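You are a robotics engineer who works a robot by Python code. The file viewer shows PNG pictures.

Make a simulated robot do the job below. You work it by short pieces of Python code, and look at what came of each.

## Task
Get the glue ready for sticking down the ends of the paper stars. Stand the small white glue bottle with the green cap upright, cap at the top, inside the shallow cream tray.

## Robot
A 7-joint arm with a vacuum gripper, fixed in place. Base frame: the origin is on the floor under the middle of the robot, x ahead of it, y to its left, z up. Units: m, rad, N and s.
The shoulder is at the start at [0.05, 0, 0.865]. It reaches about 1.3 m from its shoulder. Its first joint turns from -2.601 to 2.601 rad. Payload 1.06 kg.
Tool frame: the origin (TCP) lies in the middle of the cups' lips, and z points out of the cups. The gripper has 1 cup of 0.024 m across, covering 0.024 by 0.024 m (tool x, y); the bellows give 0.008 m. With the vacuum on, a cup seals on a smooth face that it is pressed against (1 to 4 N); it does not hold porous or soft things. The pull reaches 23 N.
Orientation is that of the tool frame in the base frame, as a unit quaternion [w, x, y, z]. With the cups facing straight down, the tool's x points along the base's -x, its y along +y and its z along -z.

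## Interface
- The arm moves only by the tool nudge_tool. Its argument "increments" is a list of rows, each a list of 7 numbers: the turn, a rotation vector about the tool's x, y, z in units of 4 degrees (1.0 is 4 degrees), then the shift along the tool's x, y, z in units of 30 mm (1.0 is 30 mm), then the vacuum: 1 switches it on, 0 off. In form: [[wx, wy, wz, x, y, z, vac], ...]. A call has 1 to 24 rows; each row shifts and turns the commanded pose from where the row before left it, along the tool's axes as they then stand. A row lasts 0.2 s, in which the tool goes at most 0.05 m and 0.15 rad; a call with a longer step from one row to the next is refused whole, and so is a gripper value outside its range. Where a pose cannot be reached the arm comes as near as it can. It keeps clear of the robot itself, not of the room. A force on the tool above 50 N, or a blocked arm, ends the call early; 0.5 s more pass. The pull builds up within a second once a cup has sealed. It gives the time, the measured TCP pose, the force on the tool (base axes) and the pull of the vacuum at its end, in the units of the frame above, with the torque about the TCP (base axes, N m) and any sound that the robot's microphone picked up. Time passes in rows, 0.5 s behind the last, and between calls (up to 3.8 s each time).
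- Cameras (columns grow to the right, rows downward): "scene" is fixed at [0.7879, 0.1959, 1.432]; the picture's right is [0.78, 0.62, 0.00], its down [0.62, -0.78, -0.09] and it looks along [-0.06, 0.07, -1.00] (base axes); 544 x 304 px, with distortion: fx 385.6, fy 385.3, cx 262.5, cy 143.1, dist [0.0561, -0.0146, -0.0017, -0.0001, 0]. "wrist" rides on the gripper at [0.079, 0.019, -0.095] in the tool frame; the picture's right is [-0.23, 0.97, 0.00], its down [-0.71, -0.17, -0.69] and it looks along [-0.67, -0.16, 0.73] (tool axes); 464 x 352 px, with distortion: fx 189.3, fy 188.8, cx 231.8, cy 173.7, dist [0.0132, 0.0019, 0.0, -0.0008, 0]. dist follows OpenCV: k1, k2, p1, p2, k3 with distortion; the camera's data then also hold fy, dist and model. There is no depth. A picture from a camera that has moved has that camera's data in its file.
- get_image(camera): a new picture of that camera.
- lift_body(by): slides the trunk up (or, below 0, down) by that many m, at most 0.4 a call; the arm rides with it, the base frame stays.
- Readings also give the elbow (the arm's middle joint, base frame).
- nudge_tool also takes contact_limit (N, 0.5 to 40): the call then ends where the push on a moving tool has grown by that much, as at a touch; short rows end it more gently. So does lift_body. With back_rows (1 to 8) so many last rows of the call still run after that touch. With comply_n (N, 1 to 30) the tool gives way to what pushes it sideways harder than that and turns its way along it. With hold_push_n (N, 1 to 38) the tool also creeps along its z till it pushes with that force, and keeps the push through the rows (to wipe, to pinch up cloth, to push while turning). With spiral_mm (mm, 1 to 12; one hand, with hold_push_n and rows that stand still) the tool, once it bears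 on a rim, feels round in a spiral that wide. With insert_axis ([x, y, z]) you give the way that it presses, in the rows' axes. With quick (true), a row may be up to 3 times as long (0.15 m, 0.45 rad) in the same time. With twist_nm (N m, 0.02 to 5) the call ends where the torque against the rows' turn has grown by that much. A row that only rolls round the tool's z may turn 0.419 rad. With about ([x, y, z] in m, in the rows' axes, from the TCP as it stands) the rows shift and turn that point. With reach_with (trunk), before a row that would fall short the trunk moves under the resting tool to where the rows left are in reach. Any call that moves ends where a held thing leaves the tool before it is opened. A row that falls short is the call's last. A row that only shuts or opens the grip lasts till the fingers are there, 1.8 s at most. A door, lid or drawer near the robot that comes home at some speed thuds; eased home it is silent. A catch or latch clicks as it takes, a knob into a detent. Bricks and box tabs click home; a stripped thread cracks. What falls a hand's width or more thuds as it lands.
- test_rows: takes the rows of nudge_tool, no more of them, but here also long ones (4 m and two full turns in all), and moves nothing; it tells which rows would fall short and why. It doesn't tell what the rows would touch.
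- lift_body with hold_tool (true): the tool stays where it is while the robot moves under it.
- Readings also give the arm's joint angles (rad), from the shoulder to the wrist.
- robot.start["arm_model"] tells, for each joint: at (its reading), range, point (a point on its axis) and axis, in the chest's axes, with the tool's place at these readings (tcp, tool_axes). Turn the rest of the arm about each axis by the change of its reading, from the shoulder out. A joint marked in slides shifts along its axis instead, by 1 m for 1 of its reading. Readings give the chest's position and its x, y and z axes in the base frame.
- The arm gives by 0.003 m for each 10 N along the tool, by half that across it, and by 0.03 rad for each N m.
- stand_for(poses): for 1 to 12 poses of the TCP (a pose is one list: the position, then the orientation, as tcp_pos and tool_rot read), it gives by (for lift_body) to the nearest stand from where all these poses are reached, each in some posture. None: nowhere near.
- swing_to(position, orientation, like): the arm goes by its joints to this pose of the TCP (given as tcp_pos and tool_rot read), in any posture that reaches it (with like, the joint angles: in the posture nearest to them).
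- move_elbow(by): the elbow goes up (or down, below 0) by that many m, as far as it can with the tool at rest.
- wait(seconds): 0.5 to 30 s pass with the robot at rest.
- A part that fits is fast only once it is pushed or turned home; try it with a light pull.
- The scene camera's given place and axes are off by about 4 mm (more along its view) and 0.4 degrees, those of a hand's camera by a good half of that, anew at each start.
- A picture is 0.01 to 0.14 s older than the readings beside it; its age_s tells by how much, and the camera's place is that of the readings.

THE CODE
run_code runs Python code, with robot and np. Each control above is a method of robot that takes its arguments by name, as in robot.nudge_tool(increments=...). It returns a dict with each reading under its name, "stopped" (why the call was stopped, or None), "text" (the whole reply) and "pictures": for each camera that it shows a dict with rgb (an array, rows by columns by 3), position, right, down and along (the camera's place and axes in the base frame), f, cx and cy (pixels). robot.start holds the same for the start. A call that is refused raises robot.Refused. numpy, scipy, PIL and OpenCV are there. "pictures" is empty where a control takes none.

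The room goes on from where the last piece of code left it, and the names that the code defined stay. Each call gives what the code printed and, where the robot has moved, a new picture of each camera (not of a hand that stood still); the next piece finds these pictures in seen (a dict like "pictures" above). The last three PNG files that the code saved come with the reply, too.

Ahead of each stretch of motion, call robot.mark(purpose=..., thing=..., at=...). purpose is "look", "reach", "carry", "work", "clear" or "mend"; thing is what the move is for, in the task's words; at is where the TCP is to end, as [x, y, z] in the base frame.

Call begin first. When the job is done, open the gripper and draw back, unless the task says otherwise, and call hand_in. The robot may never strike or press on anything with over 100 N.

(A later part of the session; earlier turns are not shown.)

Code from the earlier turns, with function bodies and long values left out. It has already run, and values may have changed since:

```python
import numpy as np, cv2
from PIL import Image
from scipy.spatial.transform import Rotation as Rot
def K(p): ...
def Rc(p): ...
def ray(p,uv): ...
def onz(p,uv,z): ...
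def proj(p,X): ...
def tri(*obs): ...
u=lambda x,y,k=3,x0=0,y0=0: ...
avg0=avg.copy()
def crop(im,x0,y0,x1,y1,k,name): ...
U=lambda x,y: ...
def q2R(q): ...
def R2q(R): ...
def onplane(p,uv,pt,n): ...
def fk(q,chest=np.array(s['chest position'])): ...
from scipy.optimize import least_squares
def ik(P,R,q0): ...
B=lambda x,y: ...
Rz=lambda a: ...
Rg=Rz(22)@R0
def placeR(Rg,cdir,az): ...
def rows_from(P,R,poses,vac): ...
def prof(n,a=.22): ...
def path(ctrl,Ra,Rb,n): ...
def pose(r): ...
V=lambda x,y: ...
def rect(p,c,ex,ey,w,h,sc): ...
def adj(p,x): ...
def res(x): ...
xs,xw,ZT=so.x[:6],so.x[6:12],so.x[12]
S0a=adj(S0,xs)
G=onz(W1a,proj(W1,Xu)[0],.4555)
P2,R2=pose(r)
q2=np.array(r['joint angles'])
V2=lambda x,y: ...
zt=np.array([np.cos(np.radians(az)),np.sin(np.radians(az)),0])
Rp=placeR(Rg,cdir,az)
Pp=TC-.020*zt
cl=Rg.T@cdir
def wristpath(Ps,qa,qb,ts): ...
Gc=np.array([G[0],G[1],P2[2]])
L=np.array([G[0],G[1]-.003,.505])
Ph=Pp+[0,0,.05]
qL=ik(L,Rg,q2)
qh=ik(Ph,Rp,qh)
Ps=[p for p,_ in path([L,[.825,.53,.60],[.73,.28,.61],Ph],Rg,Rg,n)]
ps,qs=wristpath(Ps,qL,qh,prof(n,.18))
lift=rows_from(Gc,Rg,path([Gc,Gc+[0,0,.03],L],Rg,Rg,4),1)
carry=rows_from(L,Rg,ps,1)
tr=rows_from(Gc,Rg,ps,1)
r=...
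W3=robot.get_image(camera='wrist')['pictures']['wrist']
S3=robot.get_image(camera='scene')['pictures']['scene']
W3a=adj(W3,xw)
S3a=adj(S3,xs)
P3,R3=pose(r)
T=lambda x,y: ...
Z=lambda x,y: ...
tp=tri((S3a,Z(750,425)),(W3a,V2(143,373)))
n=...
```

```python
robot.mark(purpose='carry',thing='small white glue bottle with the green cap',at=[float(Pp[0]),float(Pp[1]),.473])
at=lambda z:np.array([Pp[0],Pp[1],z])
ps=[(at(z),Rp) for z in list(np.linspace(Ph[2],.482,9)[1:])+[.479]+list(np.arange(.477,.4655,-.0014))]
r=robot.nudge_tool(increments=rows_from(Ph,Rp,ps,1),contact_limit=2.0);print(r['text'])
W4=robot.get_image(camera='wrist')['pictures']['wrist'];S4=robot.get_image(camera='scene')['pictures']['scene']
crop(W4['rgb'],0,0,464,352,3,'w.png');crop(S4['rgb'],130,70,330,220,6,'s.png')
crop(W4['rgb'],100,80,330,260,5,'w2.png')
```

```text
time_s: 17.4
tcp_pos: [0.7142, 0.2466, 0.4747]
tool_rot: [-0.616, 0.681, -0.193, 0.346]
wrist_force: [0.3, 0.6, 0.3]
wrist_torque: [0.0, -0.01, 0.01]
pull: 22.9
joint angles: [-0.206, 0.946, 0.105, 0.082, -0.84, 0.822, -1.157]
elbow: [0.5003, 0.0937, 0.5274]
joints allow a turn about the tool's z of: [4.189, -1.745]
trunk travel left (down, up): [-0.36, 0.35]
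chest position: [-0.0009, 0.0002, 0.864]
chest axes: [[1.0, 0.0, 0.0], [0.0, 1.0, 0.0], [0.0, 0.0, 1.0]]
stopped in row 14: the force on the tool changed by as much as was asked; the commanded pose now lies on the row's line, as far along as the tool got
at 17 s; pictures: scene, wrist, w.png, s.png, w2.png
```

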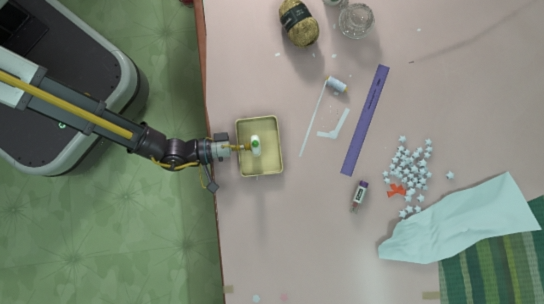

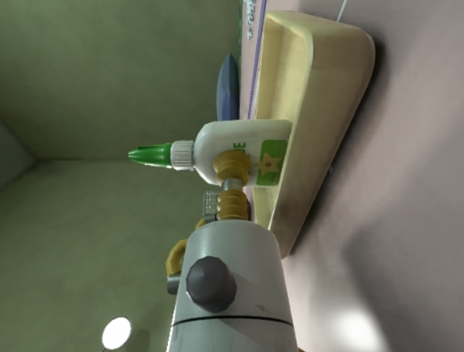

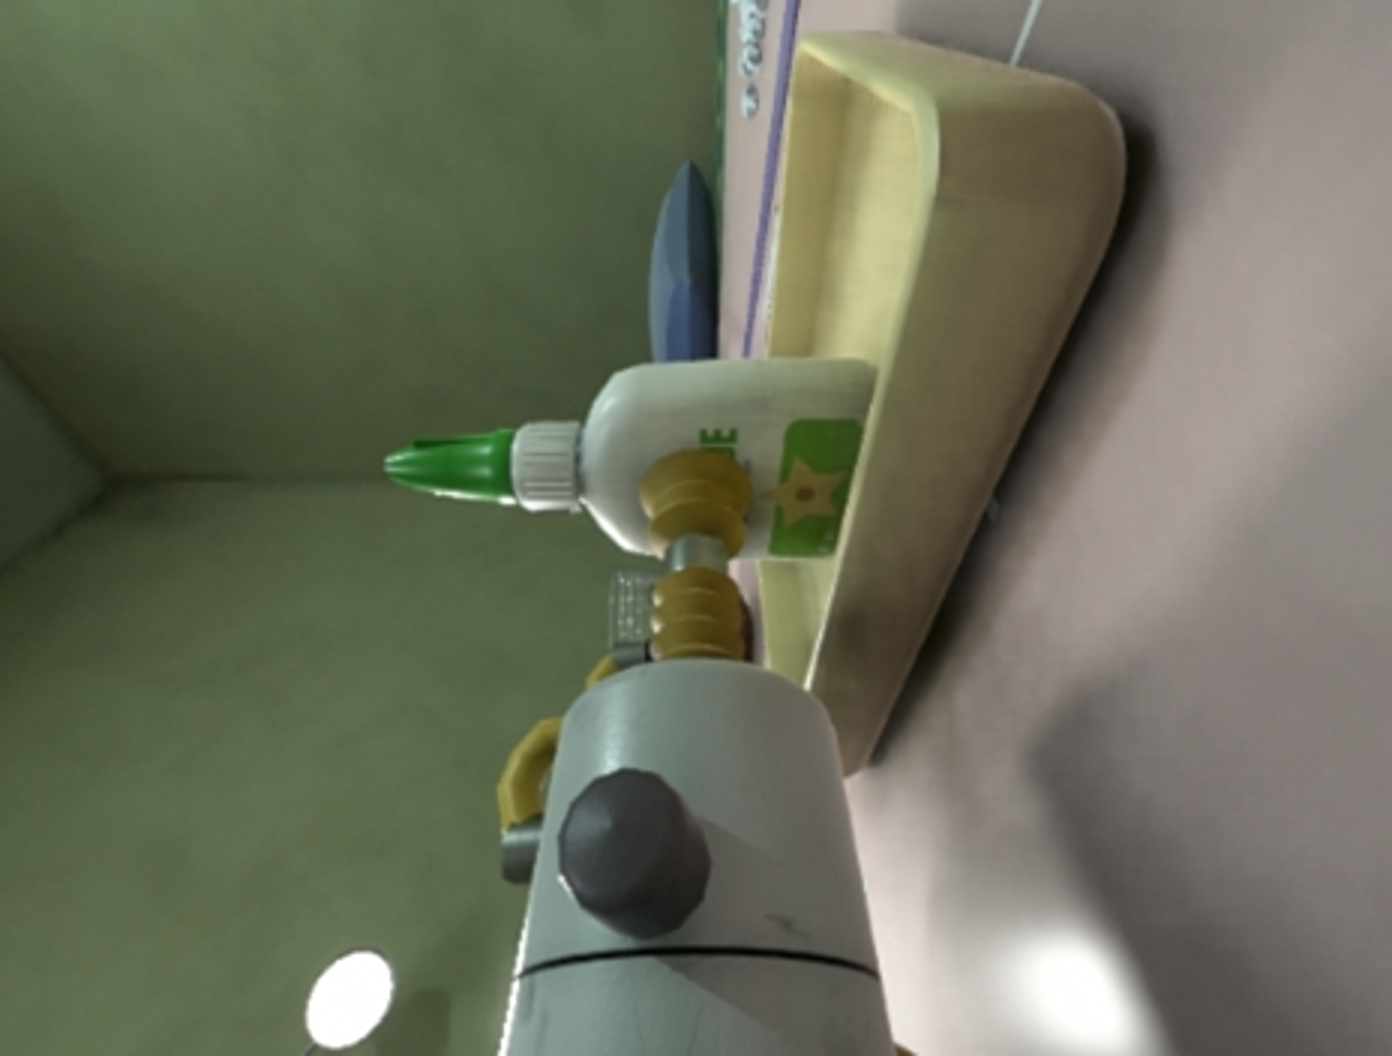

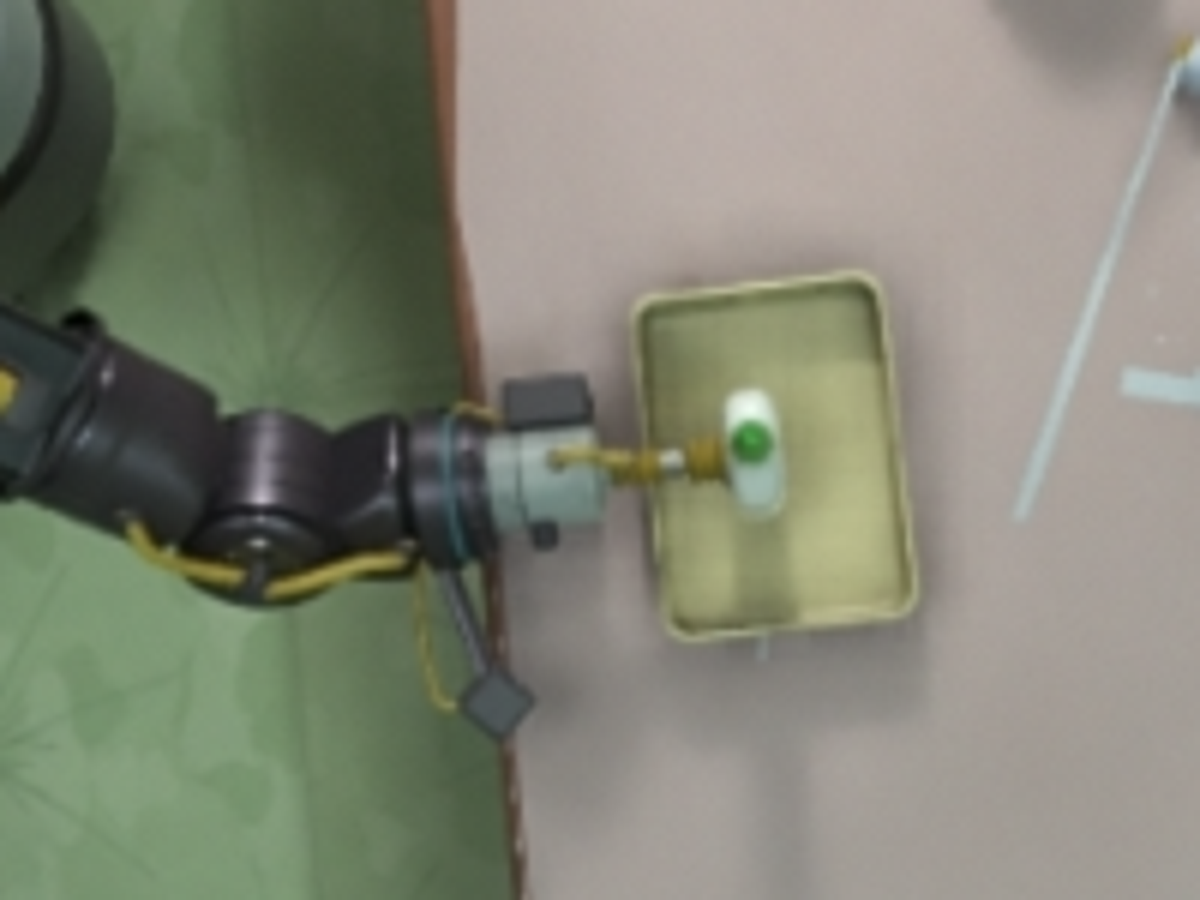

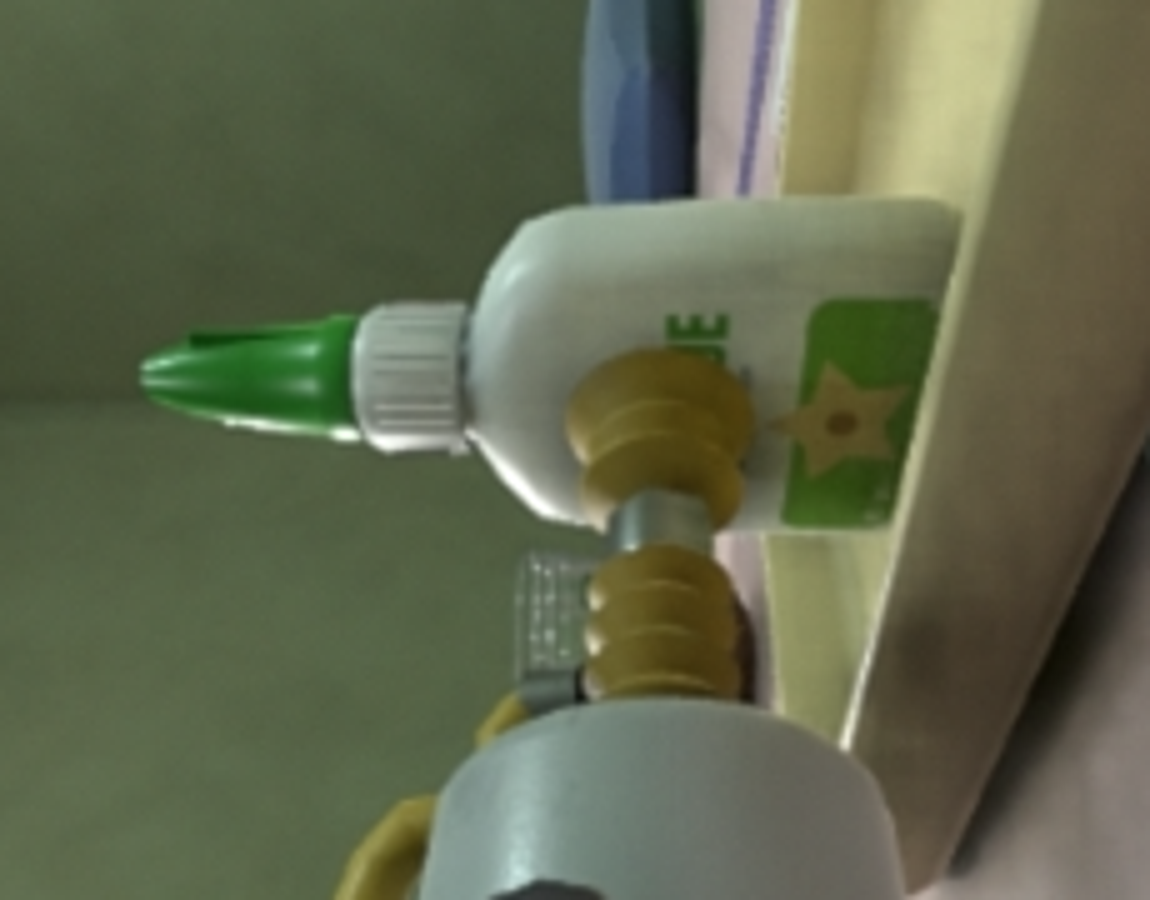

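```python
P4,R4=pose(r)
E=P4-.09*zt+[0,0,.07]
robot.mark(purpose='clear',thing='small white glue bottle with the green cap',at=[float(x) for x in E])
r=robot.nudge_tool(increments=[[0,0,0,0,0,0,0]]*2);print(r['pull'],r['wrist_force'],r['stopped'])
if r['pull']<1.0:
    r=robot.nudge_tool(increments=rows_from(P4,Rp,path([P4,P4-.045*zt+[0,0,.003],E],Rp,Rp,9),0));print(r['text'])
W5=robot.get_image(camera='wrist')['pictures']['wrist'];S5=robot.get_image(camera='scene')['pictures']['scene']
Image.fromarray(np.rot90(W5['rgb'],-1)).resize((352*2,464*2),Image.BICUBIC).save('w.png');crop(S5['rgb'],0,0,544,304,3,'s.png')
crop(np.abs(S5['rgb']-avg0)*3,0,0,544,304,2,'d.png')
```

```text
0.1 [0.7, 1.2, -0.2] None
time_s: 20.7
tcp_pos: [0.6513, 0.1827, 0.5436]
tool_rot: [-0.616, 0.681, -0.193, 0.346]
wrist_force: [-0.7, 0.8, -0.4]
wrist_torque: [0.01, -0.02, 0.0]
pull: 0.1
joint angles: [-0.099, 0.969, 0.054, 0.031, -0.965, 0.876, -1.061]
elbow: [0.43, 0.037, 0.6009]
joints allow a turn about the tool's z of: [4.014, -1.92]
trunk travel left (down, up): [-0.36, 0.35]
chest position: [-0.0009, 0.0002, 0.864]
chest axes: [[1.0, 0.0, 0.0], [0.0, 1.0, -0.0001], [0.0, 0.0001, 1.0]]
at 21 s; pictures: scene, wrist, w.png, s.png, d.png
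```

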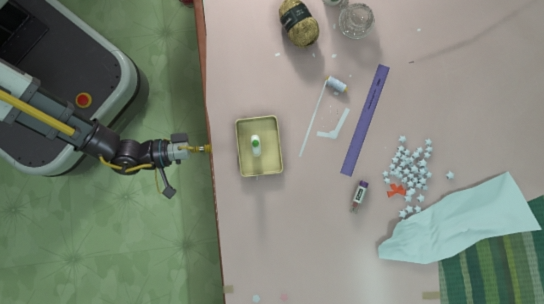

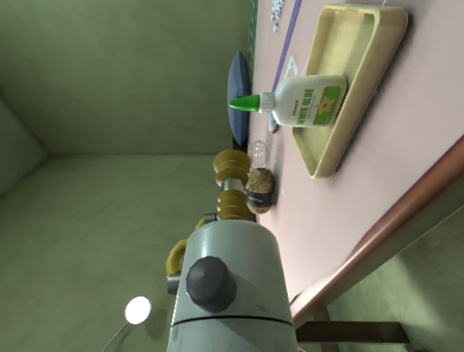

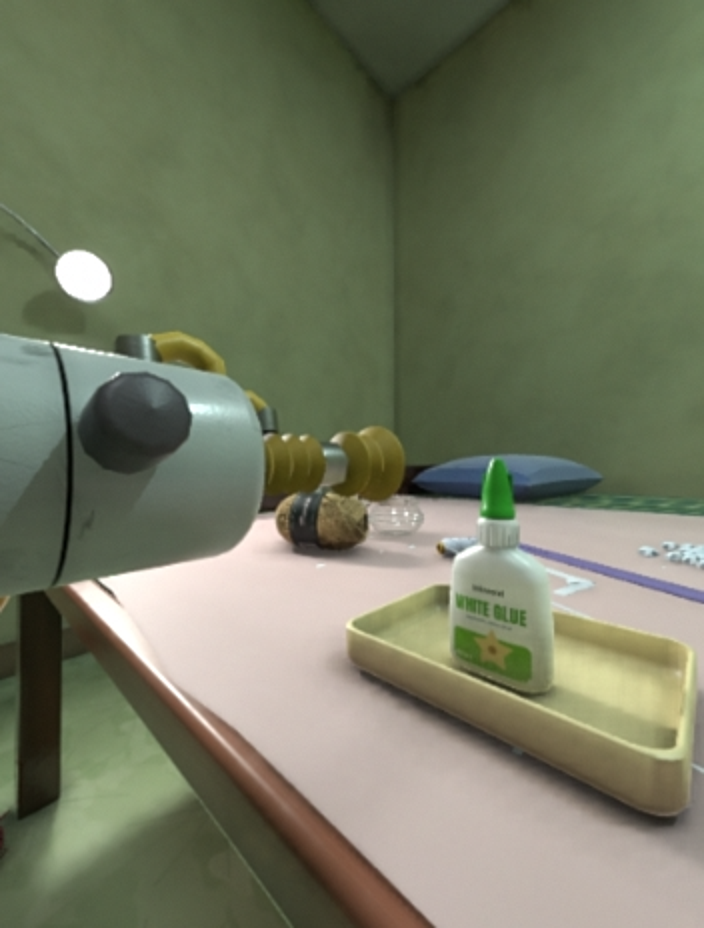

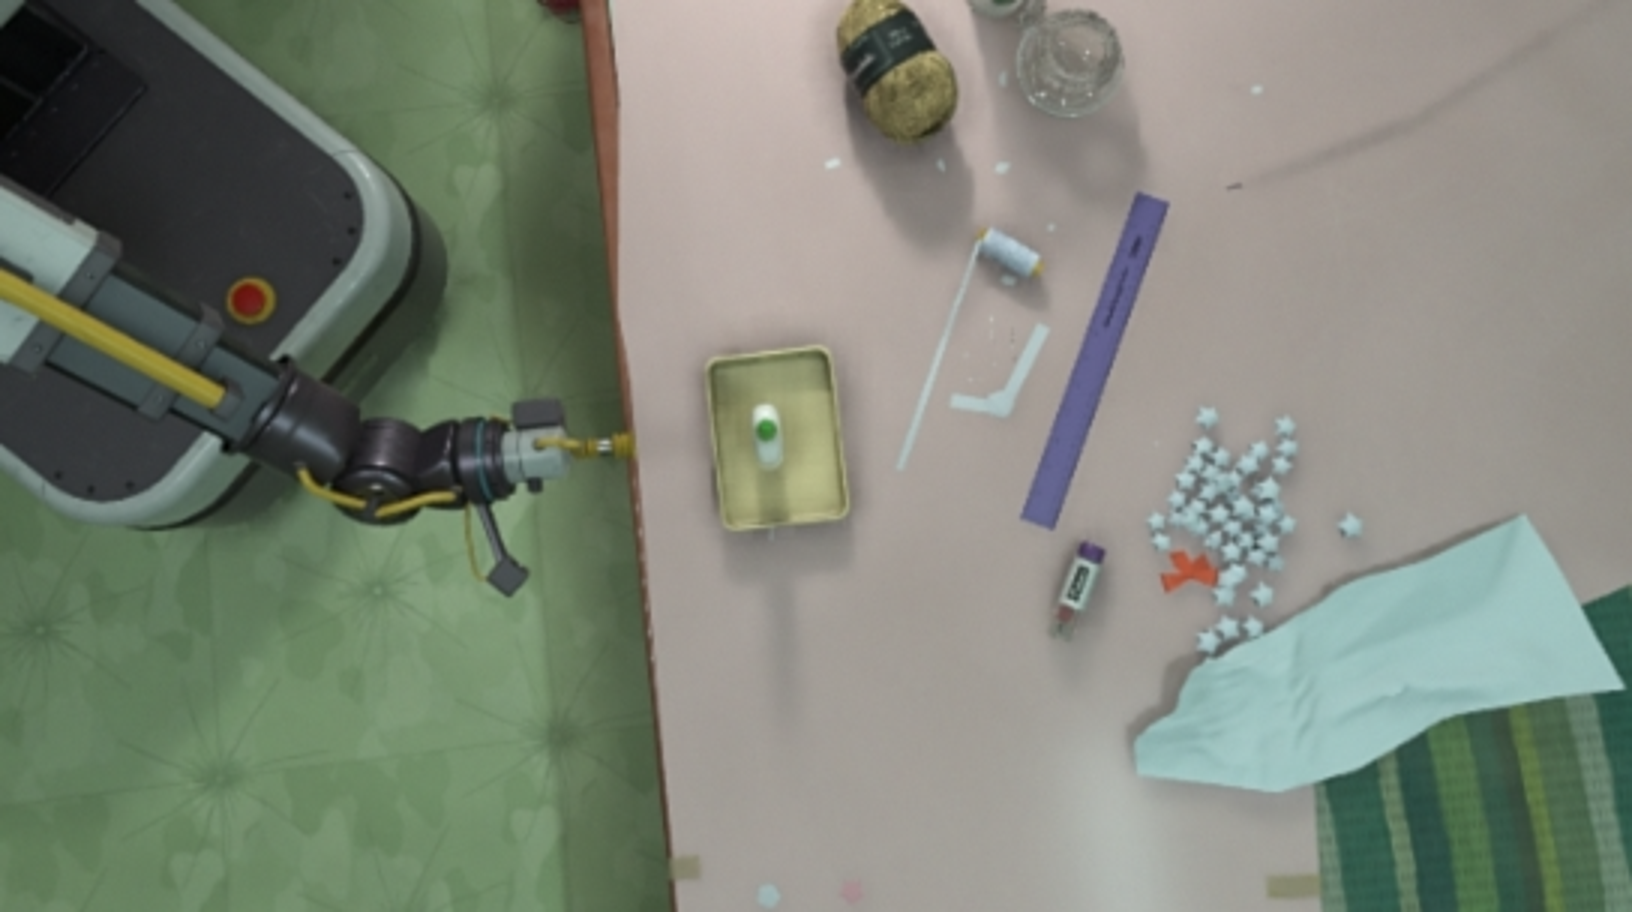

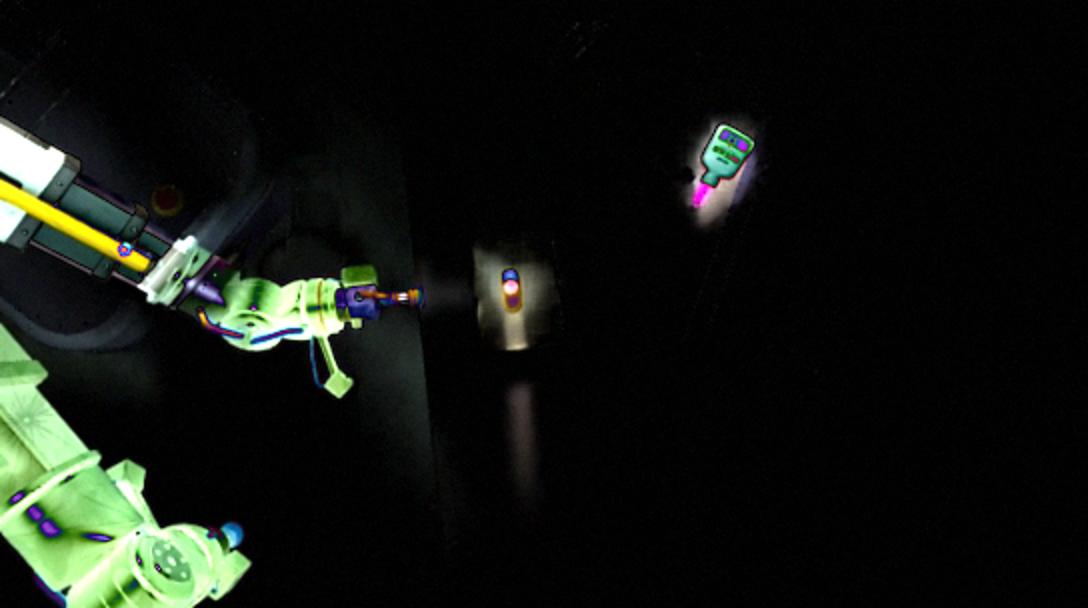

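Request:
hand_in()

```text
Handed in.
```

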